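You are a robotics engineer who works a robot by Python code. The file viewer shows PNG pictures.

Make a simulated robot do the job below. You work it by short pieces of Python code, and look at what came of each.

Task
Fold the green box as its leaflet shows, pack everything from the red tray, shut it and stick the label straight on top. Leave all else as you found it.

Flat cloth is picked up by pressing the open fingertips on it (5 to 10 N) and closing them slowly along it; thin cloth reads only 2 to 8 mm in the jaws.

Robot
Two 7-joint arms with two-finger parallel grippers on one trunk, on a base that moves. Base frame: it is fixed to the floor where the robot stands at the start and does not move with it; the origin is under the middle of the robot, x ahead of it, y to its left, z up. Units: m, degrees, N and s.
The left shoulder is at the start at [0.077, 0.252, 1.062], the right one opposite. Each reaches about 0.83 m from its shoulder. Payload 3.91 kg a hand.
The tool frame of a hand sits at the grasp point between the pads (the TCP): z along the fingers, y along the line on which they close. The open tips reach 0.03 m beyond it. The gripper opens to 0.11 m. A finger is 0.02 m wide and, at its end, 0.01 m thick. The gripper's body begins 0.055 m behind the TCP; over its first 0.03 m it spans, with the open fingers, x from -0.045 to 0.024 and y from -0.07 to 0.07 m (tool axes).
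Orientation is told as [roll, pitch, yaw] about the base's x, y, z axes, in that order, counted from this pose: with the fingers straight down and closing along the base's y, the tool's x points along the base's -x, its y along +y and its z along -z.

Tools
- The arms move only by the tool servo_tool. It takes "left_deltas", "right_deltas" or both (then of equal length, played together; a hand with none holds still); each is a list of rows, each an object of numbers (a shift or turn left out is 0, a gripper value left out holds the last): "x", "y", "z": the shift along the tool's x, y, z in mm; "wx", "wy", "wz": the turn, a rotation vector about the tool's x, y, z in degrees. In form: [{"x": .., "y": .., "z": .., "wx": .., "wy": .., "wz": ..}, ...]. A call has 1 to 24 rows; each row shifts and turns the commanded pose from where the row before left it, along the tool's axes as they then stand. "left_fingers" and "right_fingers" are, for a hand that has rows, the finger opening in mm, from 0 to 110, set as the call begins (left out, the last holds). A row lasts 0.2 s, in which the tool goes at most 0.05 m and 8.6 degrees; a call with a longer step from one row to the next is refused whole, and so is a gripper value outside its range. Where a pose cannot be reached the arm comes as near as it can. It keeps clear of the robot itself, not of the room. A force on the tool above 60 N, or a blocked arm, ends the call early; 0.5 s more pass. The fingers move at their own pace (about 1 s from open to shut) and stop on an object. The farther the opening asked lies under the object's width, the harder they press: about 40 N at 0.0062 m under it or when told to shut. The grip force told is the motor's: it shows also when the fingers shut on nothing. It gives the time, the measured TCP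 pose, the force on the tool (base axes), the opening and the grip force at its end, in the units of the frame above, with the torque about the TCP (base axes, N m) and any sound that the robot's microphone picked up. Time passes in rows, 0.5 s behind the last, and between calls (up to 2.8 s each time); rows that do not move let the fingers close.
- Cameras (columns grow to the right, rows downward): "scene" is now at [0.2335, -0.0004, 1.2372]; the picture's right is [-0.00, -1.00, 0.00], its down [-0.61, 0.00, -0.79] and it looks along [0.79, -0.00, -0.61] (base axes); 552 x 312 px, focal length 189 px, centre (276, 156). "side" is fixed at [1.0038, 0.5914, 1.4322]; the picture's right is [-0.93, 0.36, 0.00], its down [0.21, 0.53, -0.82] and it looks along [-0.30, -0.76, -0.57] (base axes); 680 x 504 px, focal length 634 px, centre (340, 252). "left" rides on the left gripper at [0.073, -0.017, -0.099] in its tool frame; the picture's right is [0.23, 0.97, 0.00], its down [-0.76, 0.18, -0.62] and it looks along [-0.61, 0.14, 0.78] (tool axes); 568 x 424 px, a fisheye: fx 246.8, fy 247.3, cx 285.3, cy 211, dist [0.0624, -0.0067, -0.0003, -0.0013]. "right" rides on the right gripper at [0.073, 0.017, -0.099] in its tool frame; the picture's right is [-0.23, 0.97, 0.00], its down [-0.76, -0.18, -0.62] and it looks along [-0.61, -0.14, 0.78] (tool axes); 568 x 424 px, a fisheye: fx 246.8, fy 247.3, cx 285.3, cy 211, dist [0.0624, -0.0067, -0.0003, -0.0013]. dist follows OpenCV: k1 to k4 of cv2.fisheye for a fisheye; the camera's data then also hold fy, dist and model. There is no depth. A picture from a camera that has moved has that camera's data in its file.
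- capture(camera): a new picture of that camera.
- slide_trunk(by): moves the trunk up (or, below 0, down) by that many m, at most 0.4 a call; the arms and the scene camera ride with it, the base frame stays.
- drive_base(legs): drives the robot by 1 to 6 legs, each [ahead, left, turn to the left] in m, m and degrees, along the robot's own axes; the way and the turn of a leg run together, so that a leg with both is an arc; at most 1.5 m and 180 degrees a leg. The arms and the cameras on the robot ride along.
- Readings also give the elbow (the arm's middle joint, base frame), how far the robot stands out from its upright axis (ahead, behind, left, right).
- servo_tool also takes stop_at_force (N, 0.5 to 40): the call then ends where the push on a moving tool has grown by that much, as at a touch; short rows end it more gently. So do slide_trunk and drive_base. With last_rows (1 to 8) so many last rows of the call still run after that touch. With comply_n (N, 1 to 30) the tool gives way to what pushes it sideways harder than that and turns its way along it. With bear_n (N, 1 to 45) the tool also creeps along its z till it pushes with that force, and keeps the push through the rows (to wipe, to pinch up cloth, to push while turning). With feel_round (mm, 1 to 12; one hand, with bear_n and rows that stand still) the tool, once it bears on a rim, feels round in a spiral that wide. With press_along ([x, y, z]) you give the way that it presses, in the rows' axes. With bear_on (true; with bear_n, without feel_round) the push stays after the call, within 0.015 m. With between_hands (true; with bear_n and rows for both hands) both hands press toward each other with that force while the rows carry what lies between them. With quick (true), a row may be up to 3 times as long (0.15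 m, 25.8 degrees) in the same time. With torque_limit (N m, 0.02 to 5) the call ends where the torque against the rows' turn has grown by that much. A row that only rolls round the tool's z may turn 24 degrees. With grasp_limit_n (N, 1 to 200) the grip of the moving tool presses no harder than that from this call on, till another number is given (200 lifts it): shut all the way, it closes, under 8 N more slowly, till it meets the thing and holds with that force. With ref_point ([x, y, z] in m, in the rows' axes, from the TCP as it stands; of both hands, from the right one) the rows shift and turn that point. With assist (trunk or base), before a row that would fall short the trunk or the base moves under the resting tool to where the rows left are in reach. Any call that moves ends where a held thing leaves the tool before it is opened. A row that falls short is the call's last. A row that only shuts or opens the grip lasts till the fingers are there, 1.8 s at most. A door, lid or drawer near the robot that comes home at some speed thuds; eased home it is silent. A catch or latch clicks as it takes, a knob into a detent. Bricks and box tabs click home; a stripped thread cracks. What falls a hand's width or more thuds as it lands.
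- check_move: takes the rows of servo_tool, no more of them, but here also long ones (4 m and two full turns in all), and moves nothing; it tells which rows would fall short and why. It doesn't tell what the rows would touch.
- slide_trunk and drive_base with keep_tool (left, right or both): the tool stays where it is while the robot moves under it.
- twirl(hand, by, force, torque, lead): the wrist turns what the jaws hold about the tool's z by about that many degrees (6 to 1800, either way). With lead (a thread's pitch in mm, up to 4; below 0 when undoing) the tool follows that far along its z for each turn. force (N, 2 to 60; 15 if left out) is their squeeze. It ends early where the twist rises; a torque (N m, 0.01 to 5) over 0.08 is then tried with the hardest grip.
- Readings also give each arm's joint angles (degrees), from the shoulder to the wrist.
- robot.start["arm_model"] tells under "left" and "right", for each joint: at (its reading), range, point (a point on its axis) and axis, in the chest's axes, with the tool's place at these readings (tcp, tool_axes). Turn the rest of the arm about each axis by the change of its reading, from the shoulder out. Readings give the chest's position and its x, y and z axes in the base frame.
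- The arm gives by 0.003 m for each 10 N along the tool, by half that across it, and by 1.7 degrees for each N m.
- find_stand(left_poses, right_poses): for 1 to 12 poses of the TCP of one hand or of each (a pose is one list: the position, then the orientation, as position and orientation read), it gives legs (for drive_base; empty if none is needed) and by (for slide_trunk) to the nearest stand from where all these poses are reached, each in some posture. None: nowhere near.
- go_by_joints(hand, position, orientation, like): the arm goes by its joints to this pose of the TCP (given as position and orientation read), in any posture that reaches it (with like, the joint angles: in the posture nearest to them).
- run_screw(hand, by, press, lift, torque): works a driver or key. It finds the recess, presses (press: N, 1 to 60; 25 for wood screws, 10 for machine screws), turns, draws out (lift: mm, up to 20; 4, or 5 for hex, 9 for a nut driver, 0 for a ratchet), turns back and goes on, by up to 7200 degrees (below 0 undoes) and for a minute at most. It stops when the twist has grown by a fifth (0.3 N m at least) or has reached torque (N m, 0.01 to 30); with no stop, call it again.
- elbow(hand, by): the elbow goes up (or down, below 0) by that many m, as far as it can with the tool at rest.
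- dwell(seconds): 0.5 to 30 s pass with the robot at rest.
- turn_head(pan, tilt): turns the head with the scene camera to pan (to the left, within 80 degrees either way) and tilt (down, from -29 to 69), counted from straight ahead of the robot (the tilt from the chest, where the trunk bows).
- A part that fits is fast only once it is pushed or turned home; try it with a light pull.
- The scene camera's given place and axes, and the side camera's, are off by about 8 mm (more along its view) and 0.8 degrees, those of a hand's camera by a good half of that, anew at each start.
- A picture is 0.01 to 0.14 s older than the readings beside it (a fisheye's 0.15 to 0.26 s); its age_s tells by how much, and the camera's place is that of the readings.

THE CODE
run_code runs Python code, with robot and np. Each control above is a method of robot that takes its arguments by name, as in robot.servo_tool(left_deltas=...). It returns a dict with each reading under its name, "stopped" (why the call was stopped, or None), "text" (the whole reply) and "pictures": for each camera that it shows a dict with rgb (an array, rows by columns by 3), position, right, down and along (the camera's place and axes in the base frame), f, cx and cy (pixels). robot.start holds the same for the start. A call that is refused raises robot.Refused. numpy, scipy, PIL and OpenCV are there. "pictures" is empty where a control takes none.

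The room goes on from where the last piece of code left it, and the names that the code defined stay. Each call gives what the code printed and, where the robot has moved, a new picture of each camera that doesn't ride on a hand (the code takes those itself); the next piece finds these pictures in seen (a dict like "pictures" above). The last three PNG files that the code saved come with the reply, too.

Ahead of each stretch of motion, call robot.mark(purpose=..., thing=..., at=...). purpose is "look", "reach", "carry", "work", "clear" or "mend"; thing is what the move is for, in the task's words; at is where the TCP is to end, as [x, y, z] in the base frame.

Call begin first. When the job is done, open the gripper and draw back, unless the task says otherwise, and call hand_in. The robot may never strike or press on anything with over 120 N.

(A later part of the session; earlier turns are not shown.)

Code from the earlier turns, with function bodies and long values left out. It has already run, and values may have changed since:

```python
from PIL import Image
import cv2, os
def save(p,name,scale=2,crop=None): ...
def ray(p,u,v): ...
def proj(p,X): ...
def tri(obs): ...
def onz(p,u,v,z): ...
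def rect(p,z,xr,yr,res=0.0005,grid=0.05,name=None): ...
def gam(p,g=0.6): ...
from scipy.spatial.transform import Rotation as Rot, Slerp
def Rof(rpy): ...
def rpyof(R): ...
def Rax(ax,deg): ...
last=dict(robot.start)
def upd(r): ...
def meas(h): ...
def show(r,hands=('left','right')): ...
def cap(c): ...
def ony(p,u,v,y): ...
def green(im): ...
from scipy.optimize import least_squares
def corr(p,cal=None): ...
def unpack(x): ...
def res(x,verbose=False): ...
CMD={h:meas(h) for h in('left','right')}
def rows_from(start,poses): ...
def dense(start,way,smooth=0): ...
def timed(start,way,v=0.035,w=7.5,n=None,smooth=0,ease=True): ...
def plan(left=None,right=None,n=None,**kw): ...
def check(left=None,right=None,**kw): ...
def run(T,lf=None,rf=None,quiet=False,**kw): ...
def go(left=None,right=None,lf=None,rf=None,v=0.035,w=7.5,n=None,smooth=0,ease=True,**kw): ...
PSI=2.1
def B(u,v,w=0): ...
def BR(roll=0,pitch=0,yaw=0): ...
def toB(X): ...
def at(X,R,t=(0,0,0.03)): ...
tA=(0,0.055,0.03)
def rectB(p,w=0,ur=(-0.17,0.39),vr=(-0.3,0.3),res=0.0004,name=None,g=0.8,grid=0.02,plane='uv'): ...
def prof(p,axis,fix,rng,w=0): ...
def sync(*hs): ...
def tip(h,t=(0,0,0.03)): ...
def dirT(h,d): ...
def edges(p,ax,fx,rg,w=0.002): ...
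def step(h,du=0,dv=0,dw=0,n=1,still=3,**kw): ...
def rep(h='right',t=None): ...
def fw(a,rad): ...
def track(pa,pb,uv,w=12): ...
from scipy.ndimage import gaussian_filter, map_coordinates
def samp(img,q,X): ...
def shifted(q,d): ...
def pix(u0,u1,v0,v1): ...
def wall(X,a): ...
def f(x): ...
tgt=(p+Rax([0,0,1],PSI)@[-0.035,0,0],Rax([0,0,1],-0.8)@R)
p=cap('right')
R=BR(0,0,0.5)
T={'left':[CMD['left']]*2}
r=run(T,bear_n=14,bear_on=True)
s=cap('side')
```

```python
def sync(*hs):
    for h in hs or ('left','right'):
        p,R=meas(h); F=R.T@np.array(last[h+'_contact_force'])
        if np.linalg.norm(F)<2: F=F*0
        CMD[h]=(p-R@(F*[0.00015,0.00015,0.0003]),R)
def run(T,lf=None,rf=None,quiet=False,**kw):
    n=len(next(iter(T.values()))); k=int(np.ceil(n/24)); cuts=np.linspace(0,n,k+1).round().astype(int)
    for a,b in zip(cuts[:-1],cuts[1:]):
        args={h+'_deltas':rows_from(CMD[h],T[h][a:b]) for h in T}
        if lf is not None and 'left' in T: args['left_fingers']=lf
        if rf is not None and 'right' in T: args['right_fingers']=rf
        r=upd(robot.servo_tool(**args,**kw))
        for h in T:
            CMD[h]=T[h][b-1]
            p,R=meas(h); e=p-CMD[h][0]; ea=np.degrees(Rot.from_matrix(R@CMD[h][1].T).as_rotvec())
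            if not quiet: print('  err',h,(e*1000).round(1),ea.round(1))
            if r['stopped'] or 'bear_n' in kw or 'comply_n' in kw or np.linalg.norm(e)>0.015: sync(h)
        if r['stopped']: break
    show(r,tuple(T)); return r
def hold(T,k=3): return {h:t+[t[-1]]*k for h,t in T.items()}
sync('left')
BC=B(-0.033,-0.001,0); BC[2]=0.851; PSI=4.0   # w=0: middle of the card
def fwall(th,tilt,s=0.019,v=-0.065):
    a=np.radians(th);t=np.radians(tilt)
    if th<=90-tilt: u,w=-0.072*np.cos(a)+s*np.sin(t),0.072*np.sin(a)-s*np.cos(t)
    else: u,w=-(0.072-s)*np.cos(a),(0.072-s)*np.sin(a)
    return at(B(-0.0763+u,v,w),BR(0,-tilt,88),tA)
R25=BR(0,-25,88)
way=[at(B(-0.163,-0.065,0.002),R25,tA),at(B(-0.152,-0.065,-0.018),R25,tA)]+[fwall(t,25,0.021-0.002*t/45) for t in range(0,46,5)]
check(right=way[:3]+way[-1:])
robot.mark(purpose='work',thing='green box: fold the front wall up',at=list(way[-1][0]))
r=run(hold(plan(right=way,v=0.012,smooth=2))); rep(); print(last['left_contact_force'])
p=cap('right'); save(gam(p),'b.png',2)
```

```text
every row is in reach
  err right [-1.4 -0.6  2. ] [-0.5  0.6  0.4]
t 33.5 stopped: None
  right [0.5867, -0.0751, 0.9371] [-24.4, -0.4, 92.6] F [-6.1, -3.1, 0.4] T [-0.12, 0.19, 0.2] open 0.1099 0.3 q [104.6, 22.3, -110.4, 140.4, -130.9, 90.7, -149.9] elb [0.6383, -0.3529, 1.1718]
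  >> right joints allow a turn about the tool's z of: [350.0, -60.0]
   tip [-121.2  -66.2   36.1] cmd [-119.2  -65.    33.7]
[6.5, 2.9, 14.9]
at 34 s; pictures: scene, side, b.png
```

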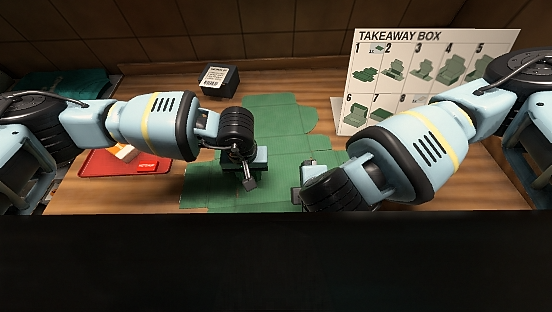

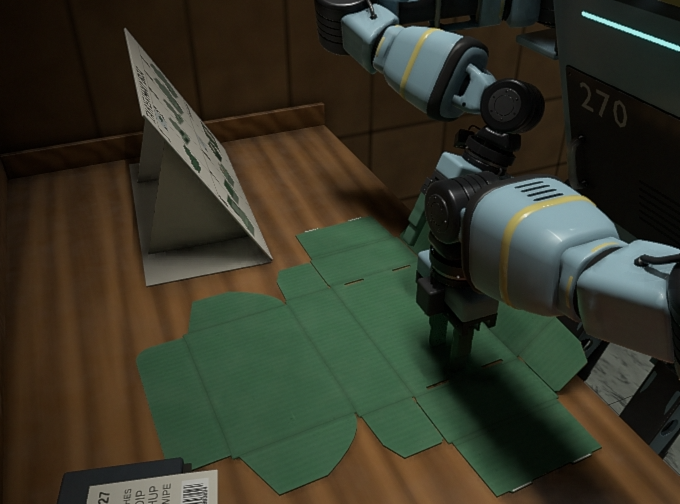

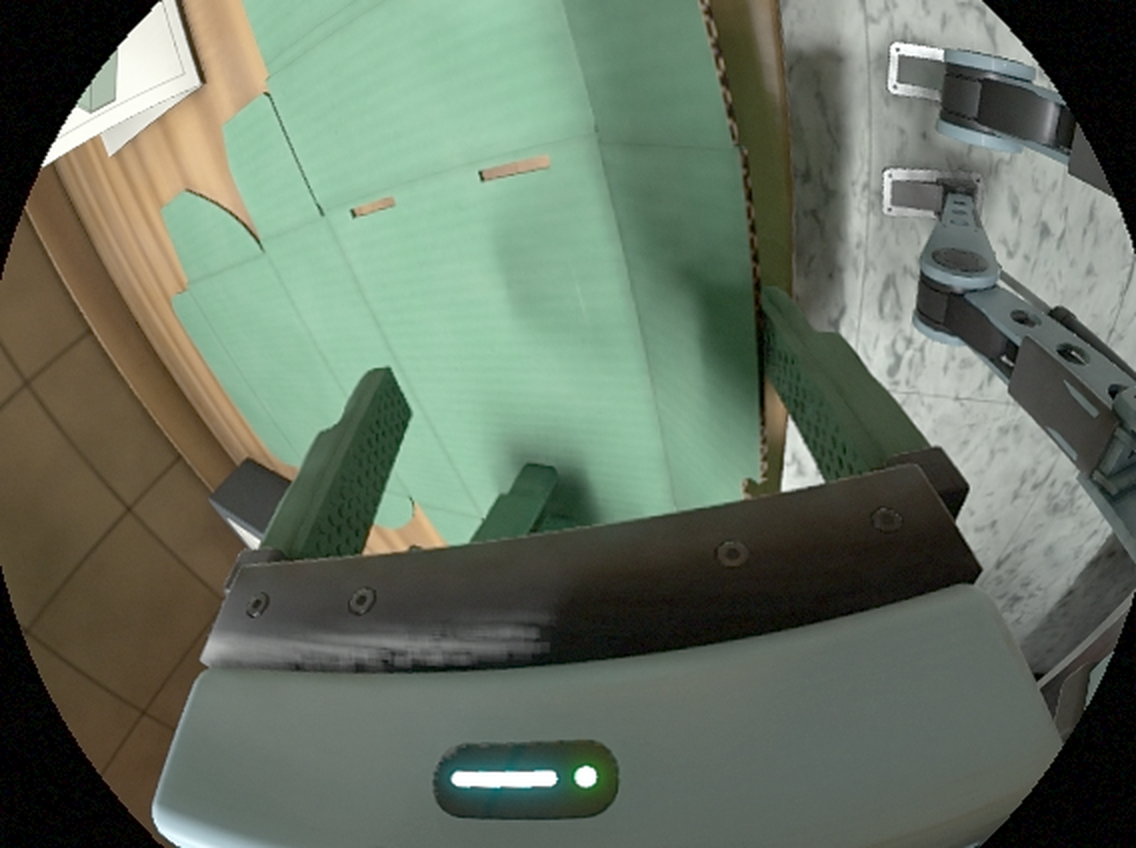

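```python
S=dict(x=BC[0],y=BC[1],psi=PSI,z=0.8512,roll=0,pitch=0,front=38,back=0,lid=0,tuck=0,flapL=0,flapR=0,eFL=0,eFR=0,eBL=0,eBR=0,outL=0,outR=0,topL=0,topR=0,inL=0,inR=0)
def H_(R=np.eye(3),t=(0,0,0)):
    M=np.eye(4);M[:3,:3]=R;M[:3,3]=t;return M
def frames(S):
    # each panel: local x along hinge, y outward from hinge, z = inner (printed-up) side ; mm
    b=H_(Rax([0,0,1],S['psi'])@Rax([1,0,0],S['roll'])@Rax([0,1,0],S['pitch']),np.array([S['x'],S['y'],S['z']])*1000)
    def ch(par,o,yaw,a): return par@H_(Rax([0,0,1],yaw),(*o,0))@H_(Rax([1,0,0],a))
    F={'base':b}
    F['front']=ch(b,(-76.3,0),90,S['front'])   # local x=+v
    F['back']=ch(b,(76.3,0),-90,S['back'])     # local x=-v
    F['lid']=ch(F['back'],(0,72.4),0,S['lid']); F['tuck']=ch(F['lid'],(0,149),0,S['tuck'])
    F['flapR']=ch(F['lid'],(108.7,0),-90,S['flapR']); F['flapL']=ch(F['lid'],(-108.7,0),90,S['flapL'])
    F['eBR']=ch(F['back'],(117,0),-90,S['eBR']); F['eBL']=ch(F['back'],(-117,0),90,S['eBL'])
    F['eFL']=ch(F['front'],(117,0),-90,S['eFL']); F['eFR']=ch(F['front'],(-117,0),90,S['eFR'])
    for s,sg,yw in(('L',1,0),('R',-1,180)):
        F['out'+s]=ch(b,(0,sg*120.3),yw,S['out'+s]); F['top'+s]=ch(F['out'+s],(0,73),0,S['top'+s]); F['in'+s]=ch(F['top'+s],(0,6.6),0,S['in'+s])
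    return F
ear=[(2.5,0),(2.5,69),(6,73),(55,73),(67,48),(70,0)]; flap=[(2,0),(6,12),(14,26),(28,40),(46,53),(66,64.3),(121,64.3),(143,0)]
mir=lambda L:[(-a,b) for a,b in L]
POLY={'base':[(-76.3,-120.3),(76.3,-120.3),(76.3,120.3),(-76.3,120.3)],
 'front':[(-117,0),(-117,72.3),(-10,72.3),(-7,65),(0,62.3),(7,65),(10,72.3),(117,72.3),(117,0)],'back':[(-117,0),(-117,72.4),(117,72.4),(117,0)],
 'lid':[(-108.7,0),(-108.7,149),(108.7,149),(108.7,0)],'tuck':[(-104.6,0),(-104.6,48),(-99,61),(-86,66.5),(86,66.5),(99,61),(104.6,48),(104.6,0)],
 'flapR':mir(flap),'flapL':flap,'eBR':mir(ear),'eBL':ear,'eFL':mir(ear),'eFR':ear}
for s in'LR':
    POLY['out'+s]=[(-77.5,0),(-77.5,73),(77.5,73),(77.5,0)]; POLY['top'+s]=[(-73.5,0),(-73.5,6.6),(73.5,6.6),(73.5,0)]
    POLY['in'+s]=[(-73.5,0),(-70.5,71.6),(-52.5,71.6),(-52,75),(-28,75),(-27.5,71.6),(27.5,71.6),(28,75),(52,75),(52.5,71.6),(70.5,71.6),(73.5,0)]
SLOTS=[[(a*40.3-15.5,b*114-2.2),(a*40.3+15.5,b*114-2.2),(a*40.3+15.5,b*114+2.2),(a*40.3-15.5,b*114+2.2)] for a in(1,-1) for b in(1,-1)]
def PT(F,n,x,y,z=0): return (F[n]@np.array([x,y,z,1.]))[:3]/1000
def overlay(p,name,S_=None,scale=2,crop=None,g=0.7,only=None,extra=None):
    F=frames(S_ or S); q=corr(p); off=0.5 if p.get('model')=='fisheye' else 0
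    im=Image.fromarray(gam(p,g)['rgb']); x0=y0=0
    if crop: im=im.crop(crop); x0,y0=crop[:2]
    im=np.array(im.resize((int(im.width*scale),int(im.height*scale)),Image.LANCZOS))
    L=[(n,POLY[n]) for n in POLY if not only or n in only]+[('base',s) for s in SLOTS]
    segs=[]
    for n,poly in L:
        X=[PT(F,n,*a) for a in poly]; segs+=[(X[i],X[(i+1)%len(X)],(255,0,255)) for i in range(len(X))]
    for a,b in (extra or []): segs.append((a,b,(255,255,0)))
    for a,b,col in segs:
        k=max(2,int(np.linalg.norm(b-a)/0.004)); X=a+(b-a)*np.linspace(0,1,k)[:,None]
        X=X[(X-q['position'])@q['along']>0.005]
        if len(X)==0: continue
        for u,v in (proj(q,X)+off-[x0,y0])*scale:
            if 0<=u<im.shape[1] and 0<=v<im.shape[0]: cv2.circle(im,(int(u),int(v)),1,col,-1)
    Image.fromarray(im).save(name)
def fit(free,obs,verbose=True):
    # obs: (picture, panel, x, y, u, v) with u,v in edge-based pixels of the unscaled picture
    Q={id(o[0]):corr(o[0]) for o in obs}
    def f(x):
        F=frames({**S,**dict(zip(free,x))}); R=[]
        for p,n,a,b,u,v in obs: R+=list(proj(Q[id(p)],PT(F,n,a,b))+(0.5 if p.get('model')=='fisheye' else 0)-[u,v])
        return np.array(R)
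    s=least_squares(f,[S[k] for k in free],x_scale=[0.001 if k in'xyz' else 1 for k in free])
    S.update(zip(free,s.x)); 
    if verbose: print({k:round(S[k],4) for k in free},'res',s.fun.round(1))
def setB():
    global BC,PSI
    BC=np.array([S['x'],S['y'],0.851]);PSI=S['psi']
def autofit(pics,free,panels,slots=True,sig=(4,2,1),verbose=True):
    # aligns the free (cut) edges of the named panels with the green outline
    E=[]
    for n in panels:
        poly=POLY[n]; cen=np.mean(poly,0)
        for a,b in zip(poly[:-1],poly[1:]):
            a=np.array(a,float);b=np.array(b,float);L=np.linalg.norm(b-a)
            if n in('lid','back','base') or (n=='front' and a[0]==b[0]) or n.startswith(('out','top')): continue
            nn=np.array([b[1]-a[1],a[0]-b[0]])/L
            if nn@((a+b)/2-cen)<0: nn=-nn
            for t in np.arange(2,L,4)/L: E.append((n,a+(b-a)*t,nn))
    if slots:
        for sl in SLOTS:
            cen=np.mean(sl,0)
            for i in range(4):
                a=np.array(sl[i]);b=np.array(sl[(i+1)%4]);L=np.linalg.norm(b-a);nn=cen-(a+b)/2;nn/=np.linalg.norm(nn)
                for t in np.arange(1,L,2)/L: E.append(('base',a+(b-a)*t,nn))
    from scipy.optimize import minimize
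    names=[e[0] for e in E];A=np.array([[*e[1],0.6,1] for e in E]);N=np.array([[*e[2],0,0] for e in E])
    sc=np.array([0.001 if k in'xyz' else (0.3 if k=='psi' else 1) for k in free]); x0=np.array([S[k] for k in free],float)
    Q=[corr(p) for p in pics]
    for sg in sig:
        G=[gaussian_filter(green(p['rgb']),sg*0.6) for p in pics]
        def f(x):
            F=frames({**S,**dict(zip(free,x0+x*sc))}); M=np.array([F[n] for n in names]); d=min(2,0.9+0.5*sg)
            Xi=np.einsum('nij,nj->ni',M,A-N*d)[:,:3]/1000;Xo=np.einsum('nij,nj->ni',M,A+N*d)[:,:3]/1000
            return -sum(np.sum(samp(g,q,Xi)-samp(g,q,Xo)) for g,q in zip(G,Q))
        r=minimize(f,np.zeros(len(free)),method='Nelder-Mead',options=dict(initial_simplex=np.vstack([np.zeros(len(free)),np.eye(len(free))*sg]),xatol=0.05,fatol=0.01)); x0=x0+r.x*sc
    S.update(zip(free,x0))
    if verbose: print({k:round(float(S[k]),4) for k in free},round(-r.fun,1))
s=cap('side')
autofit([s],['x','y','psi'],['tuck','flapL','flapR','eBL','eBR','inL','inR'])
autofit([s],['front'],['eFL'],slots=False)
overlay(s,'a.png'); overlay(p,'b.png')
```

```text
{'x': 0.6677, 'y': -0.0016, 'psi': 4.8305} 273.9
{'front': 41.3125} 8.5
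at 34 s; pictures: a.png, b.png
```

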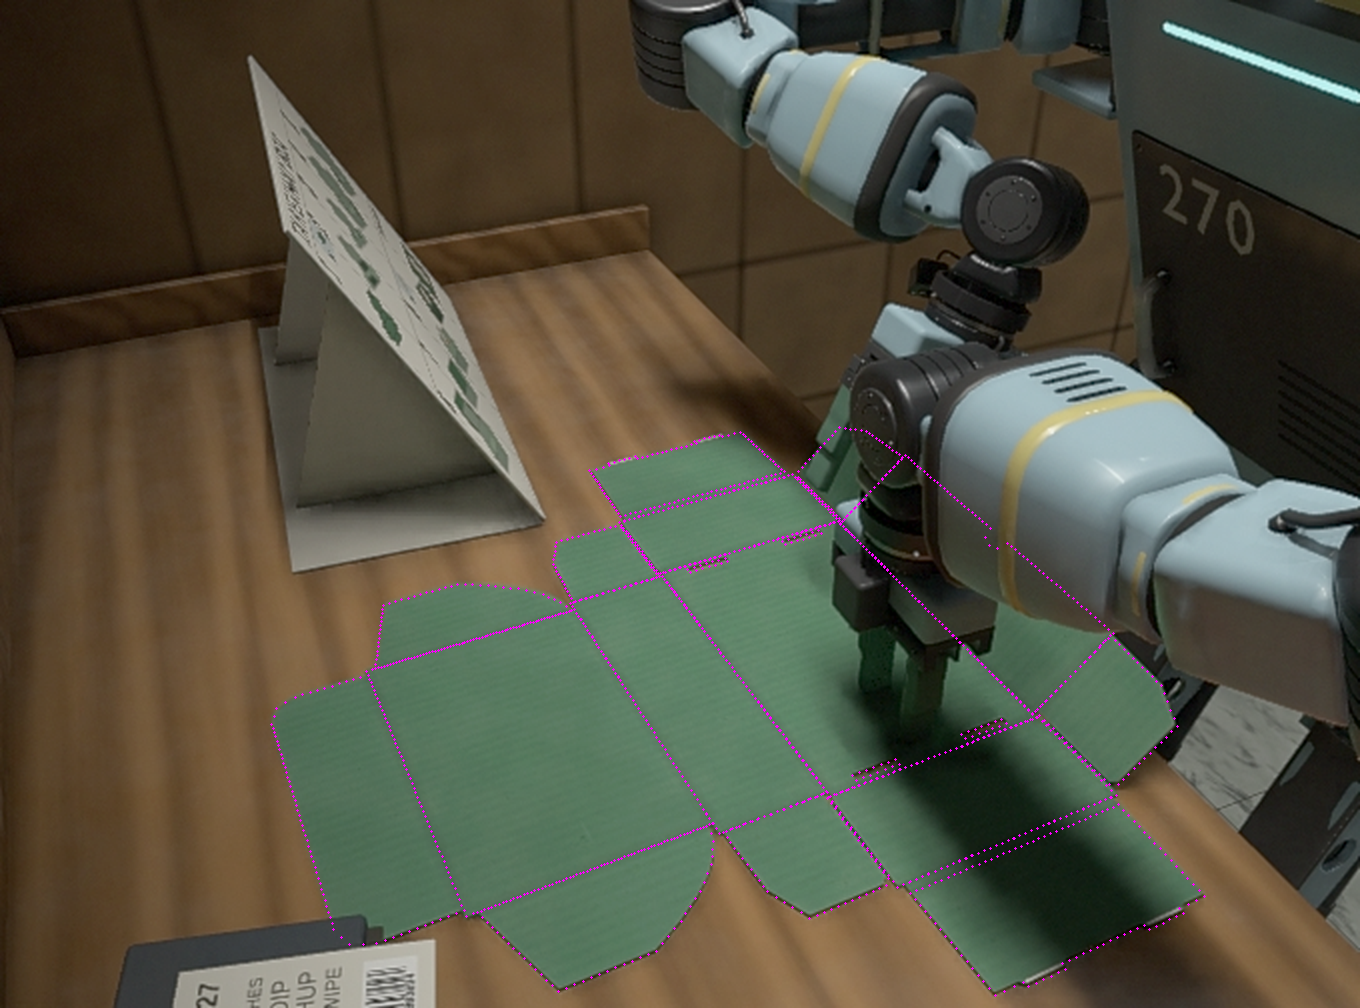

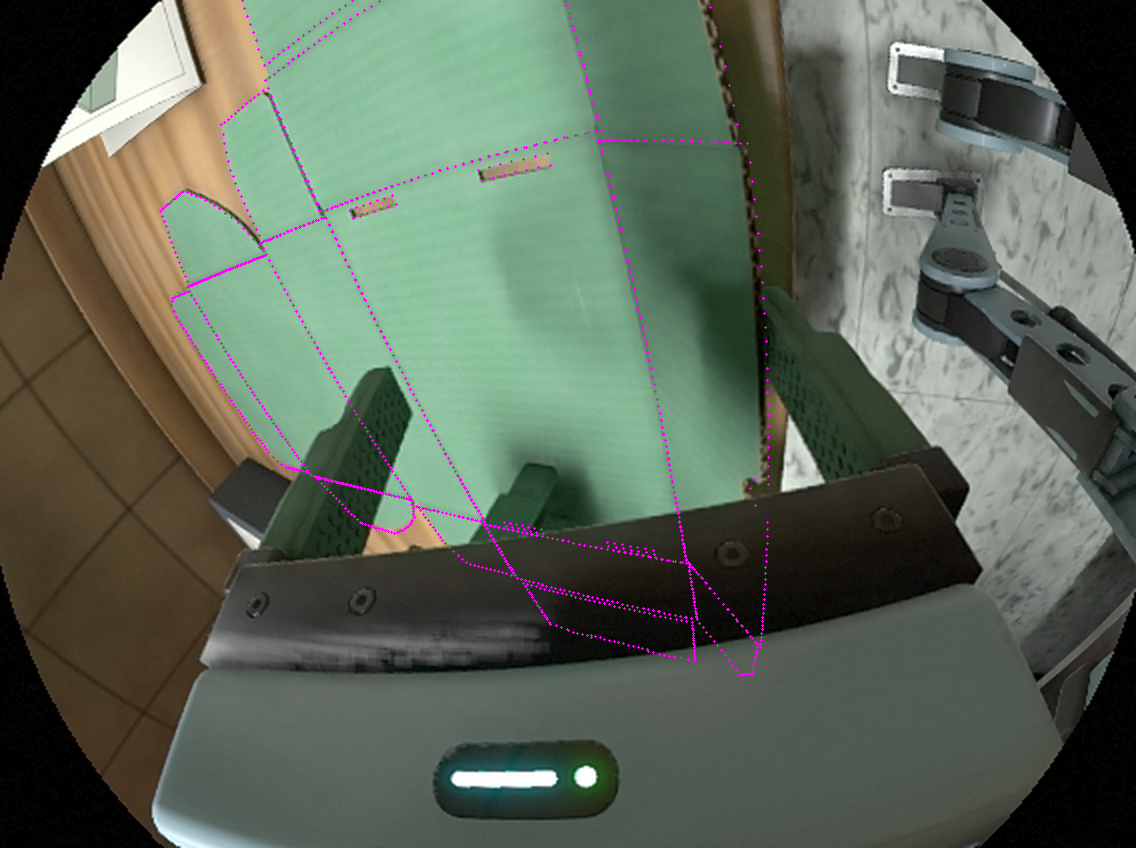

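```python
setB()
robot.mark(purpose='work',thing='green box: hold the base and fold the front wall past upright',at=list(B(0,-0.065,0.08)))
r=upd(robot.servo_tool(left_deltas=[{'z':2},{'z':1.5},{},{}],bear_n=27,bear_on=True)); show(r); sync('left')
def fwall(th,tilt,s,v=-0.066,L=0.0728):
    a=np.radians(th);t=np.radians(tilt)
    if th<=90-tilt: u,w=-L*np.cos(a)+s*np.sin(t),L*np.sin(a)-s*np.cos(t)
    else: u,w=-(L-s)*np.cos(a),(L-s)*np.sin(a)
    u-=0.0012*np.sin(a); w-=0.0012*np.cos(a)
    return at(B(-0.0763+u,v,w),BR(0,-tilt,88),tA)
rep(); print((toB(fwall(42,25,0.012)[0]+fwall(42,25,0.012)[1]@tA)*1000).round(1))
way=[fwall(t,np.interp(t,[42,90],[25,4]),0.012) for t in range(48,116,6)]+[fwall(116,4,0.012)]
r=run(hold(plan(right=way,v=0.012,smooth=1))); rep(); print(last['left_contact_force'])
p=cap('right');s=cap('side')
autofit([s],['x','y','psi'],['tuck','flapL','flapR','eBL','eBR','inL','inR']); S['front']=114
overlay(s,'a.png'); overlay(p,'b.png')
```

```text
t 34.5 stopped: None
  left [0.6652, 0.0727, 0.8831] [0.0, -0.4, 1.7] F [5.4, 2.8, 27.6] T [0.13, -0.07, 0.1] open 0.0395 0.1 q [95.5, 26.5, -99.7, 111.5, -107.0, 80.1, -90.8] elb [0.6238, 0.3722, 1.1347]
  right [0.5867, -0.0749, 0.9369] [-24.4, -0.4, 92.5] F [-4.7, -2.2, 0.3] T [-0.1, 0.15, 0.14] open 0.1099 0.3 q [104.5, 22.3, -110.4, 140.4, -131.1, 90.7, -149.8] elb [0.6383, -0.3529, 1.1718]
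  >> left joints allow a turn about the tool's z of: [80.0, -280.0]
   tip [-124.5  -64.3   35.9] cmd [-122.5  -63.4   33.7]
[-126.1  -66.    36.9]
  err right [-33.   -2.7   7.9] [ 0.3 -1.7 -0.3]
t 36.4 stopped: None
  right [0.6424, -0.0718, 0.9478] [-5.7, -0.4, 92.5] F [-3.9, 1.2, -3.2] T [0.02, -0.01, -0.02] open 0.1099 0.1 q [119.9, 23.1, -115.3, 123.0, -98.4, 67.1, -172.2] elb [0.6321, -0.3558, 1.2578]
  >> right hand out of reach, approached as far as the arm can: row 6 (row 6: joint 7 at its end (1 is at the shoulder); short by 0.004 m and 1.0 degrees)
  >> right joints allow a turn about the tool's z of: [350.0, 0.0]
   tip [-82.8 -65.4  61.5] cmd [-82.3 -65.7  62.4]
[4.6, 1.7, 25.1]
{'x': 0.6678, 'y': -0.0017, 'psi': 4.8563} 266.2
at 36 s; pictures: scene, side, a.png, b.png
```

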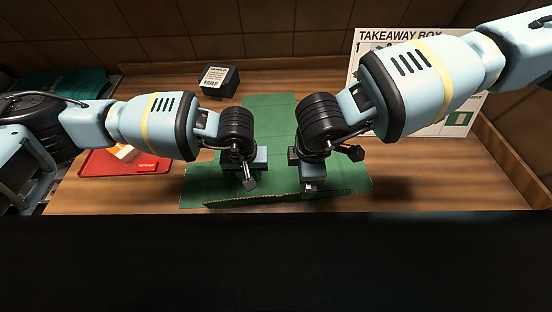

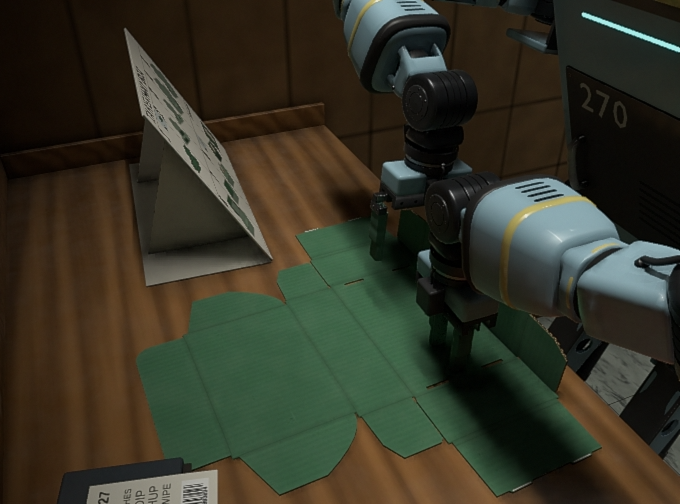

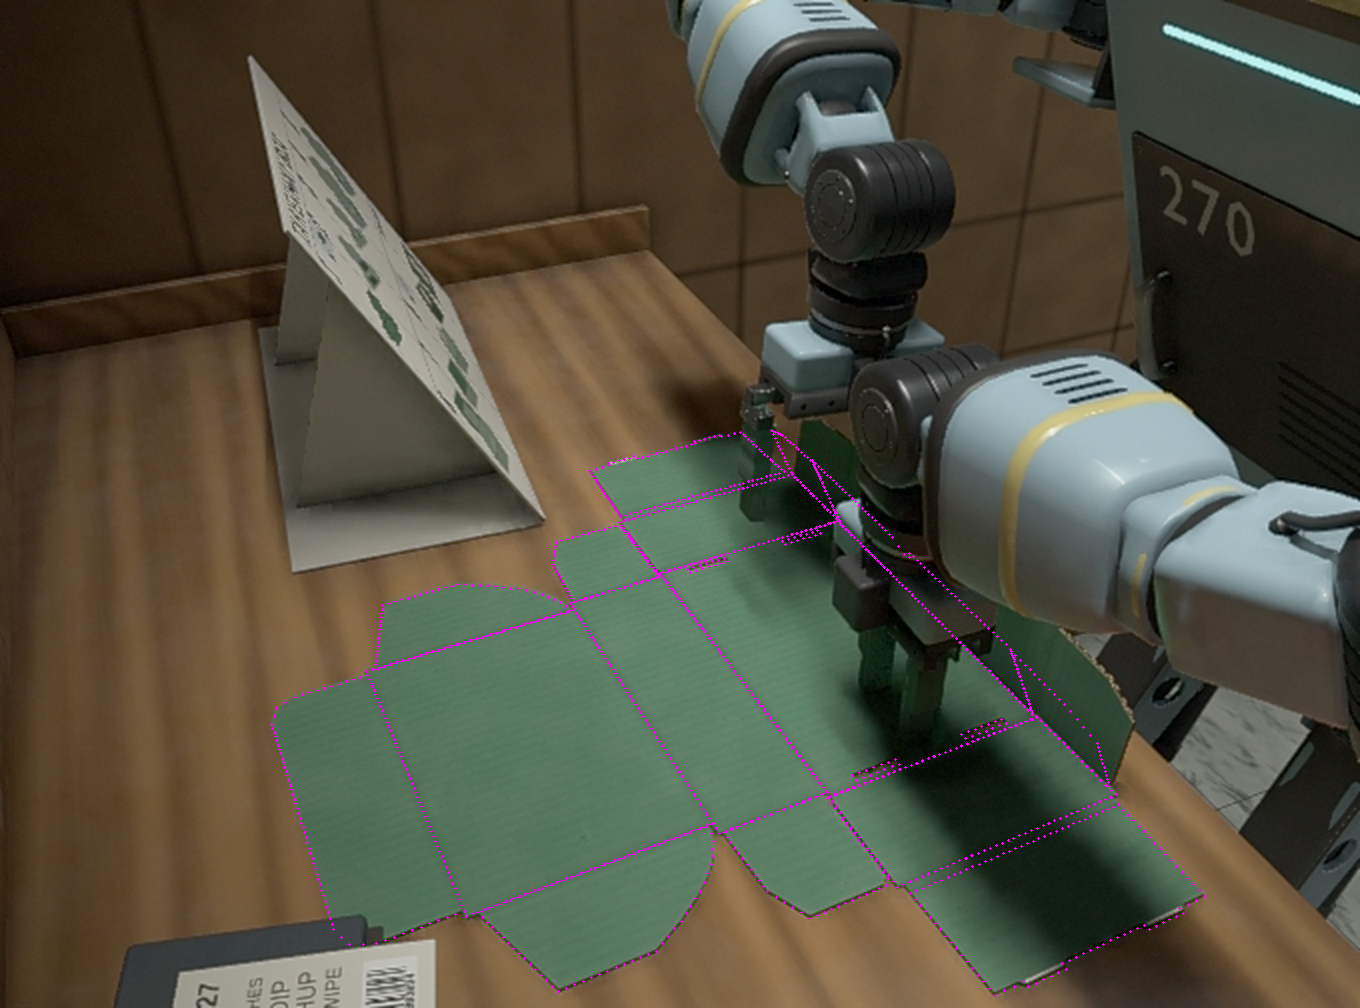

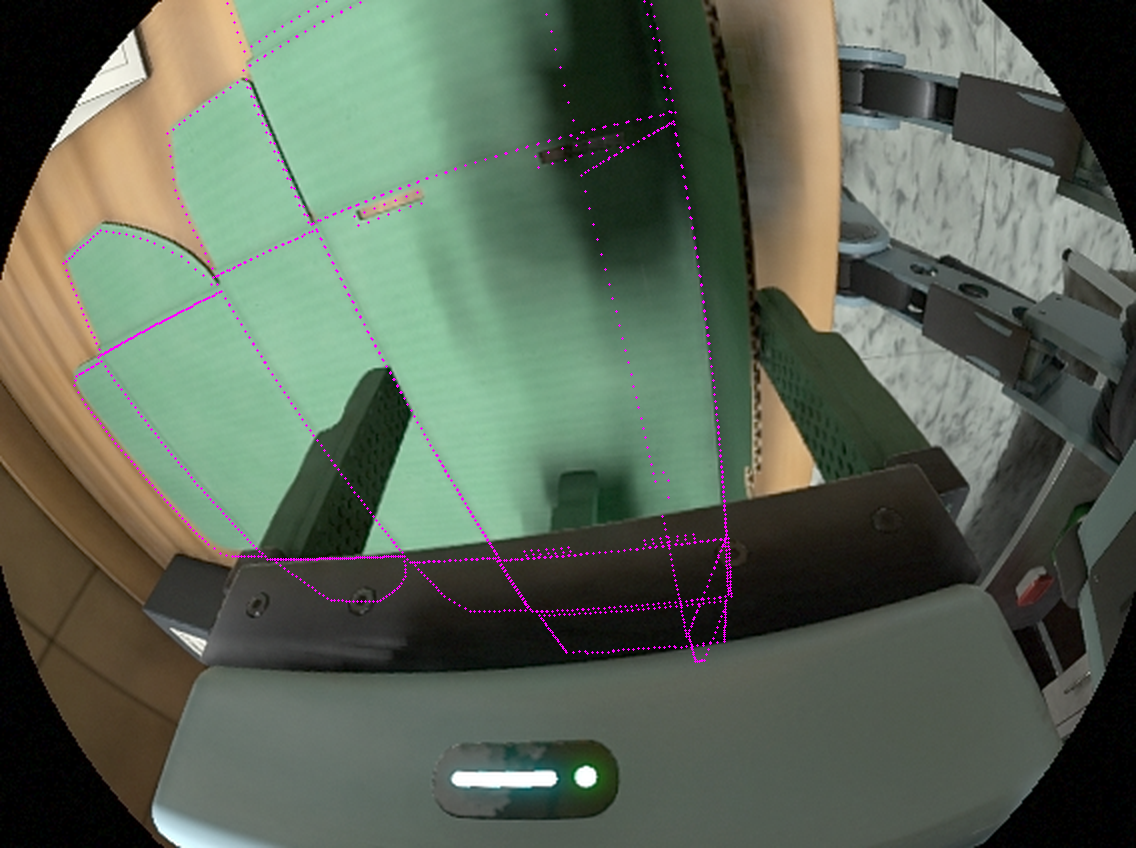

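```python
def fw2(th,yaw,r=0.060,v=-0.066,tilt=4):
    a=np.radians(th); R=BR(0,-tilt,yaw)
    u,w=-r*np.cos(a)-0.0012*np.sin(a),r*np.sin(a)-0.0012*np.cos(a)
    u-=0.01*abs(np.sin(np.radians(90-yaw)))
    return at(B(-0.0763+u,v,w),R,tA)
way=[fw2(t,np.interp(t,[86,110],[84,68])) for t in(92,98,104,110,114,118)]
back=[fw2(t,68) for t in(105,90,75,66)]
c=check(right=way+back)
if 'every row' in c['text']:
    r=run(hold(plan(right=way,v=0.012),2)); rep()
    pA=cap('right');sA=cap('side')
    r=run(plan(right=back,v=0.02)); rep()
    p=cap('right');s=cap('side')
    S['front']=116;autofit([sA],['front'],['eFL','eFR'],slots=False); overlay(pA,'c.png')
    S['front']=90; overlay(s,'a.png'); overlay(p,'b.png')
```

```text
every row is in reach
  err right [ 0.8  1.3 -1.1] [-0.2  0.1  0.4]
t 37.8 stopped: None
  right [0.6716, -0.087, 0.9369] [-3.7, -1.3, 73.3] F [-4.1, 0.6, 0.6] T [0.07, 0.15, 0.09] open 0.1099 0.1 q [117.7, 25.7, -115.0, 117.3, -96.2, 67.5, -161.5] elb [0.6311, -0.3738, 1.2466]
  >> right joints allow a turn about the tool's z of: [340.0, -10.0]
   tip [-52.3 -65.3  52.4] cmd [-52.9 -66.   53.5]
  err right [ 2.9 -1.5 -1.9] [-0.2 -0.2  0.3]
t 38.8 stopped: None
  right [0.6213, -0.0942, 0.9369] [-4.0, -1.4, 73.2] F [-0.1, -0.4, 0.2] T [-0.01, 0.0, 0.01] open 0.1099 0.1 q [118.4, 26.3, -116.5, 127.7, -100.9, 67.9, -150.9] elb [0.6299, -0.3765, 1.2472]
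  >> right joints allow a turn about the tool's z of: [330.0, -20.0]
   tip [-102.8  -68.1   52.1] cmd [-105.5  -66.    54.3]
{'front': 118.3125} 9.7
at 39 s; pictures: scene, side, c.png, a.png, b.png
```

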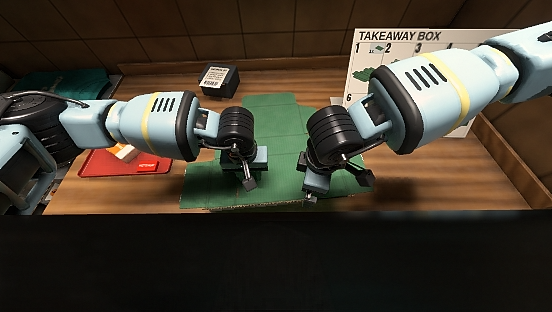

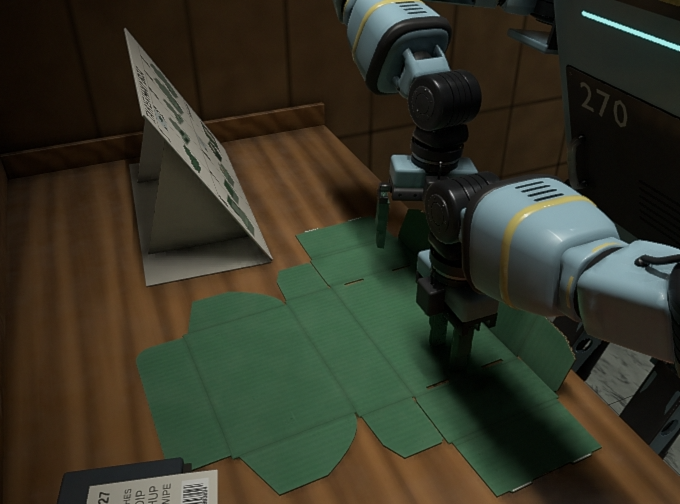

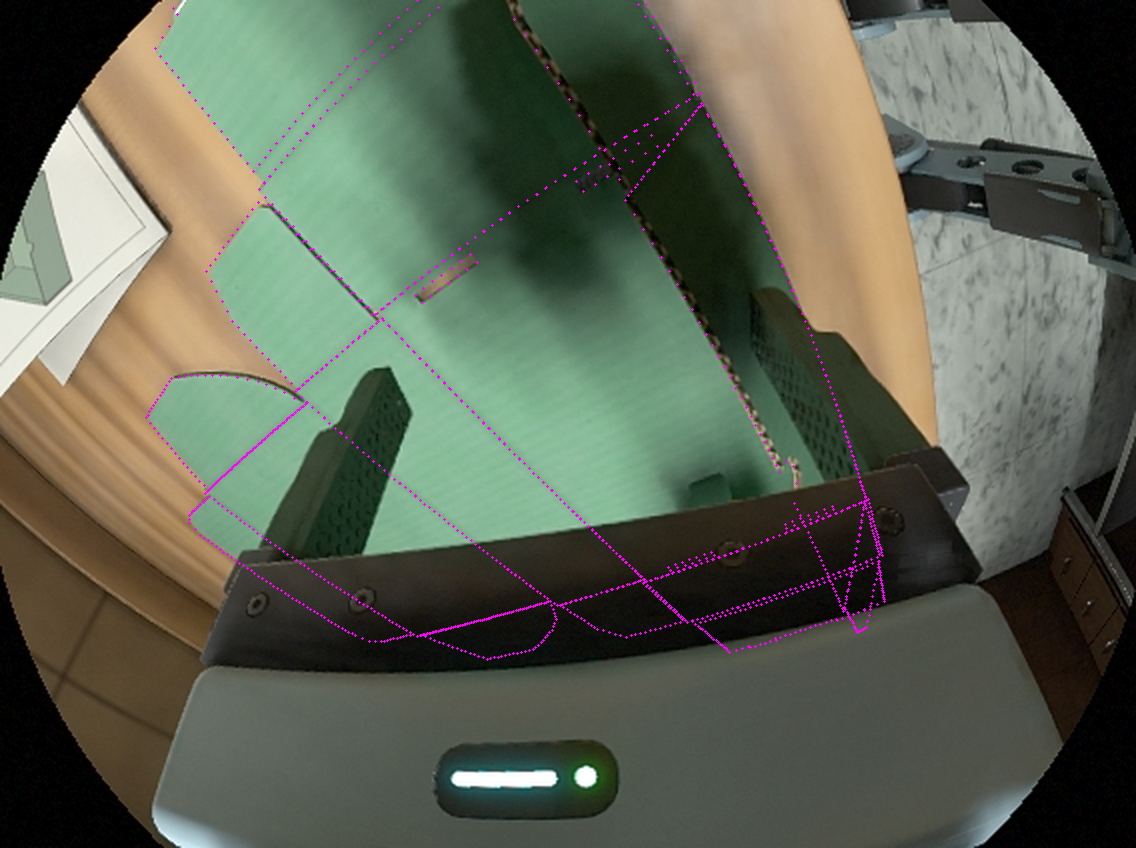

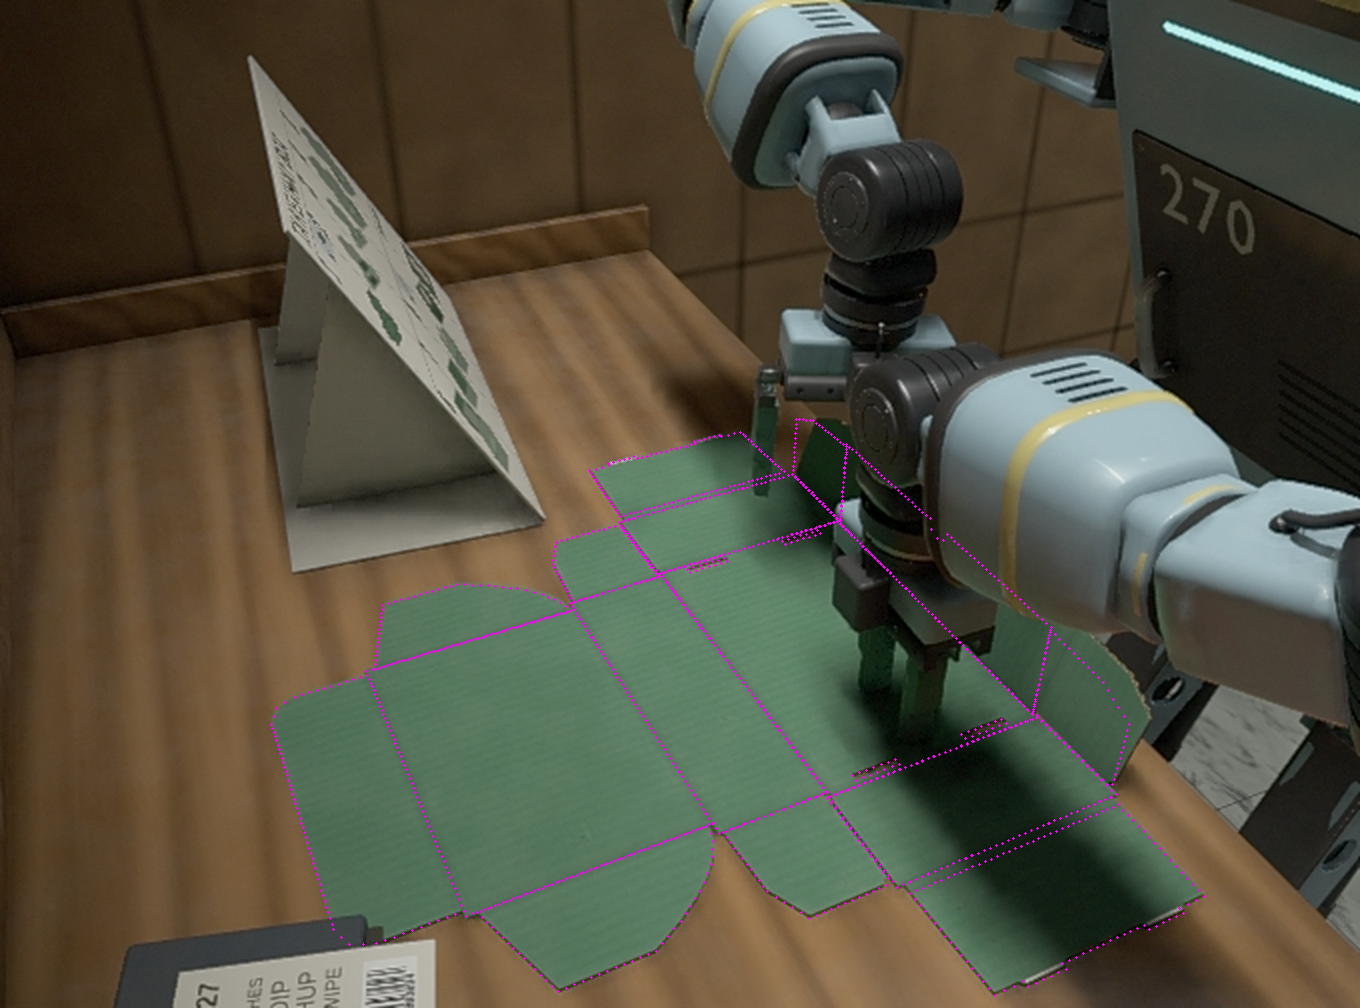

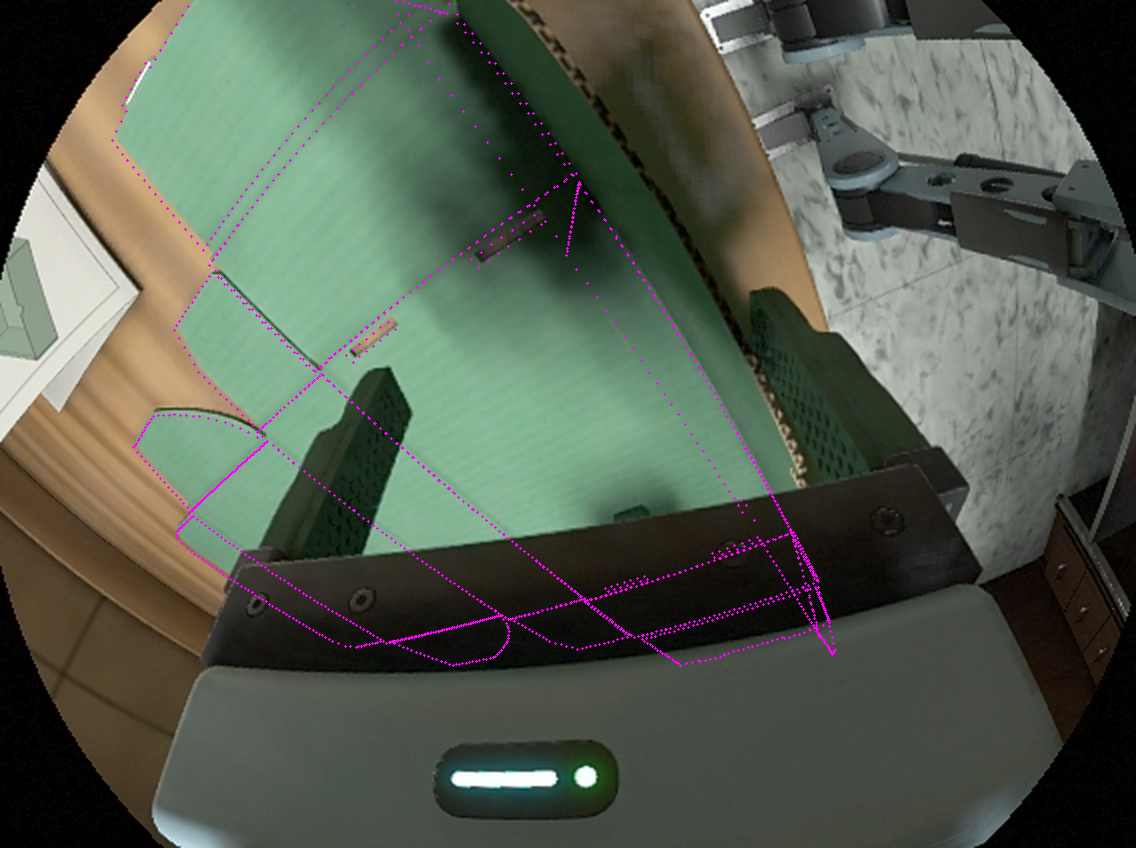

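```python
S['front']=73;autofit([s],['front'],['eFL','eFR'],slots=False)
s2=cap('side');autofit([s2],['front'],['eFL','eFR'],slots=False)
p=cap('right'); overlay(p,'b.png',scale=5,crop=(280,60,480,270))
for t in [(0.01,0.055,0.03),(-0.01,0.055,0.03),(-0.01,0.055,0.015)]:
    X=meas('right')[0]+meas('right')[1]@np.array(t); print((np.linalg.inv(frames(S)['front'])@np.append(X*1000,1)).round(1))
```

```text
{'front': 70.4062} 25.0
{'front': 70.2188} 25.2
[-77.3  58.9 -11.    1. ]
[-58.7  56.9  -3.9   1. ]
[-58.7  71.3   0.2   1. ]
at 39 s; pictures: b.png
```

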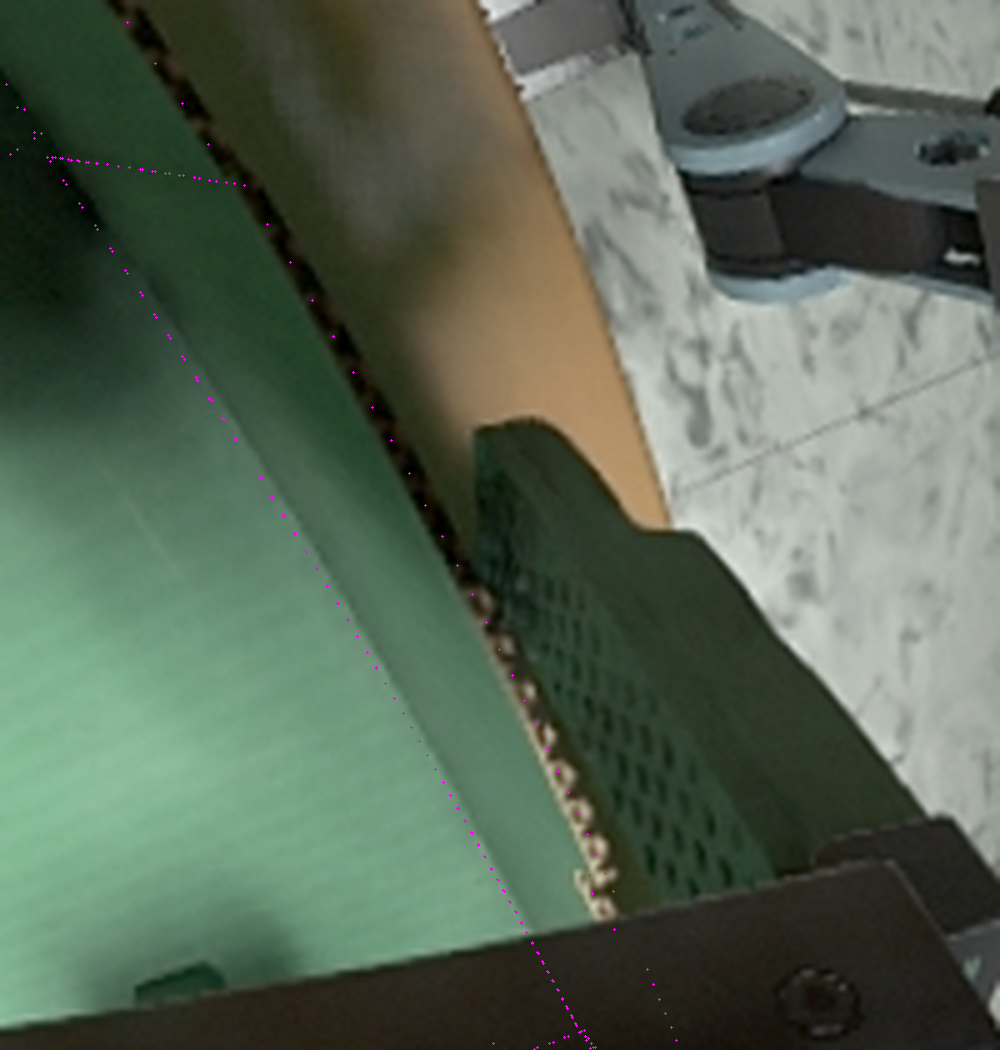

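```python
way=[fw2(t,68,r=0.058) for t in(75,85,95,105,115,125,133,139,143)]
back=[fw2(t,np.interp(t,[70,140],[82,68]),r=0.058) for t in(132,118,104,90,78,72)]
c=check(right=way+back)
if 'every row' in c['text']:
    r=run(hold(plan(right=way,v=0.016),3)); rep()
    pA=cap('right');sA=cap('side')
    r=run(plan(right=back,v=0.02)); rep()
    p=cap('right');s=cap('side')
    S['front']=143;autofit([sA],['front'],['eFL','eFR'],slots=False); overlay(pA,'c.png')
    S['front']=85;autofit([s],['front'],['eFL','eFR'],slots=False); overlay(s,'a.png'); overlay(p,'b.png')
```

```text
every row is in reach
  err right [-0.2  0.8  2.7] [-0.2  0.8  0.8]
t 40.7 stopped: None
  right [0.6891, -0.0859, 0.923] [-3.0, -1.1, 73.7] F [-6.2, -2.8, 5.3] T [0.1, 0.49, 0.27] open 0.1099 0.0 q [115.3, 24.8, -115.5, 112.4, -96.1, 66.3, -165.5] elb [0.6333, -0.3663, 1.2329]
  >> right joints allow a turn about the tool's z of: [340.0, 0.0]
   tip [-35.3 -66.   39.2] cmd [-34.4 -66.   35.9]
  err right [ 2.2 -0.1 -1. ] [ 0.1 -0.3  0.1]
t 42.4 stopped: None
  right [0.6316, -0.0793, 0.9385] [-4.3, -0.7, 86.6] F [-0.5, 0.3, -0.3] T [0.0, -0.03, 0.01] open 0.1099 0.1 q [119.0, 24.0, -115.9, 124.5, -99.0, 67.3, -165.6] elb [0.634, -0.3651, 1.2538]
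  >> right joints allow a turn about the tool's z of: [350.0, 0.0]
   tip [-94.5 -66.4  53.5] cmd [-96.8 -66.   54.8]
{'front': 244.8438} 1.0
{'front': 76.2812} 22.1
at 42 s; pictures: scene, side, c.png, a.png, b.png
```

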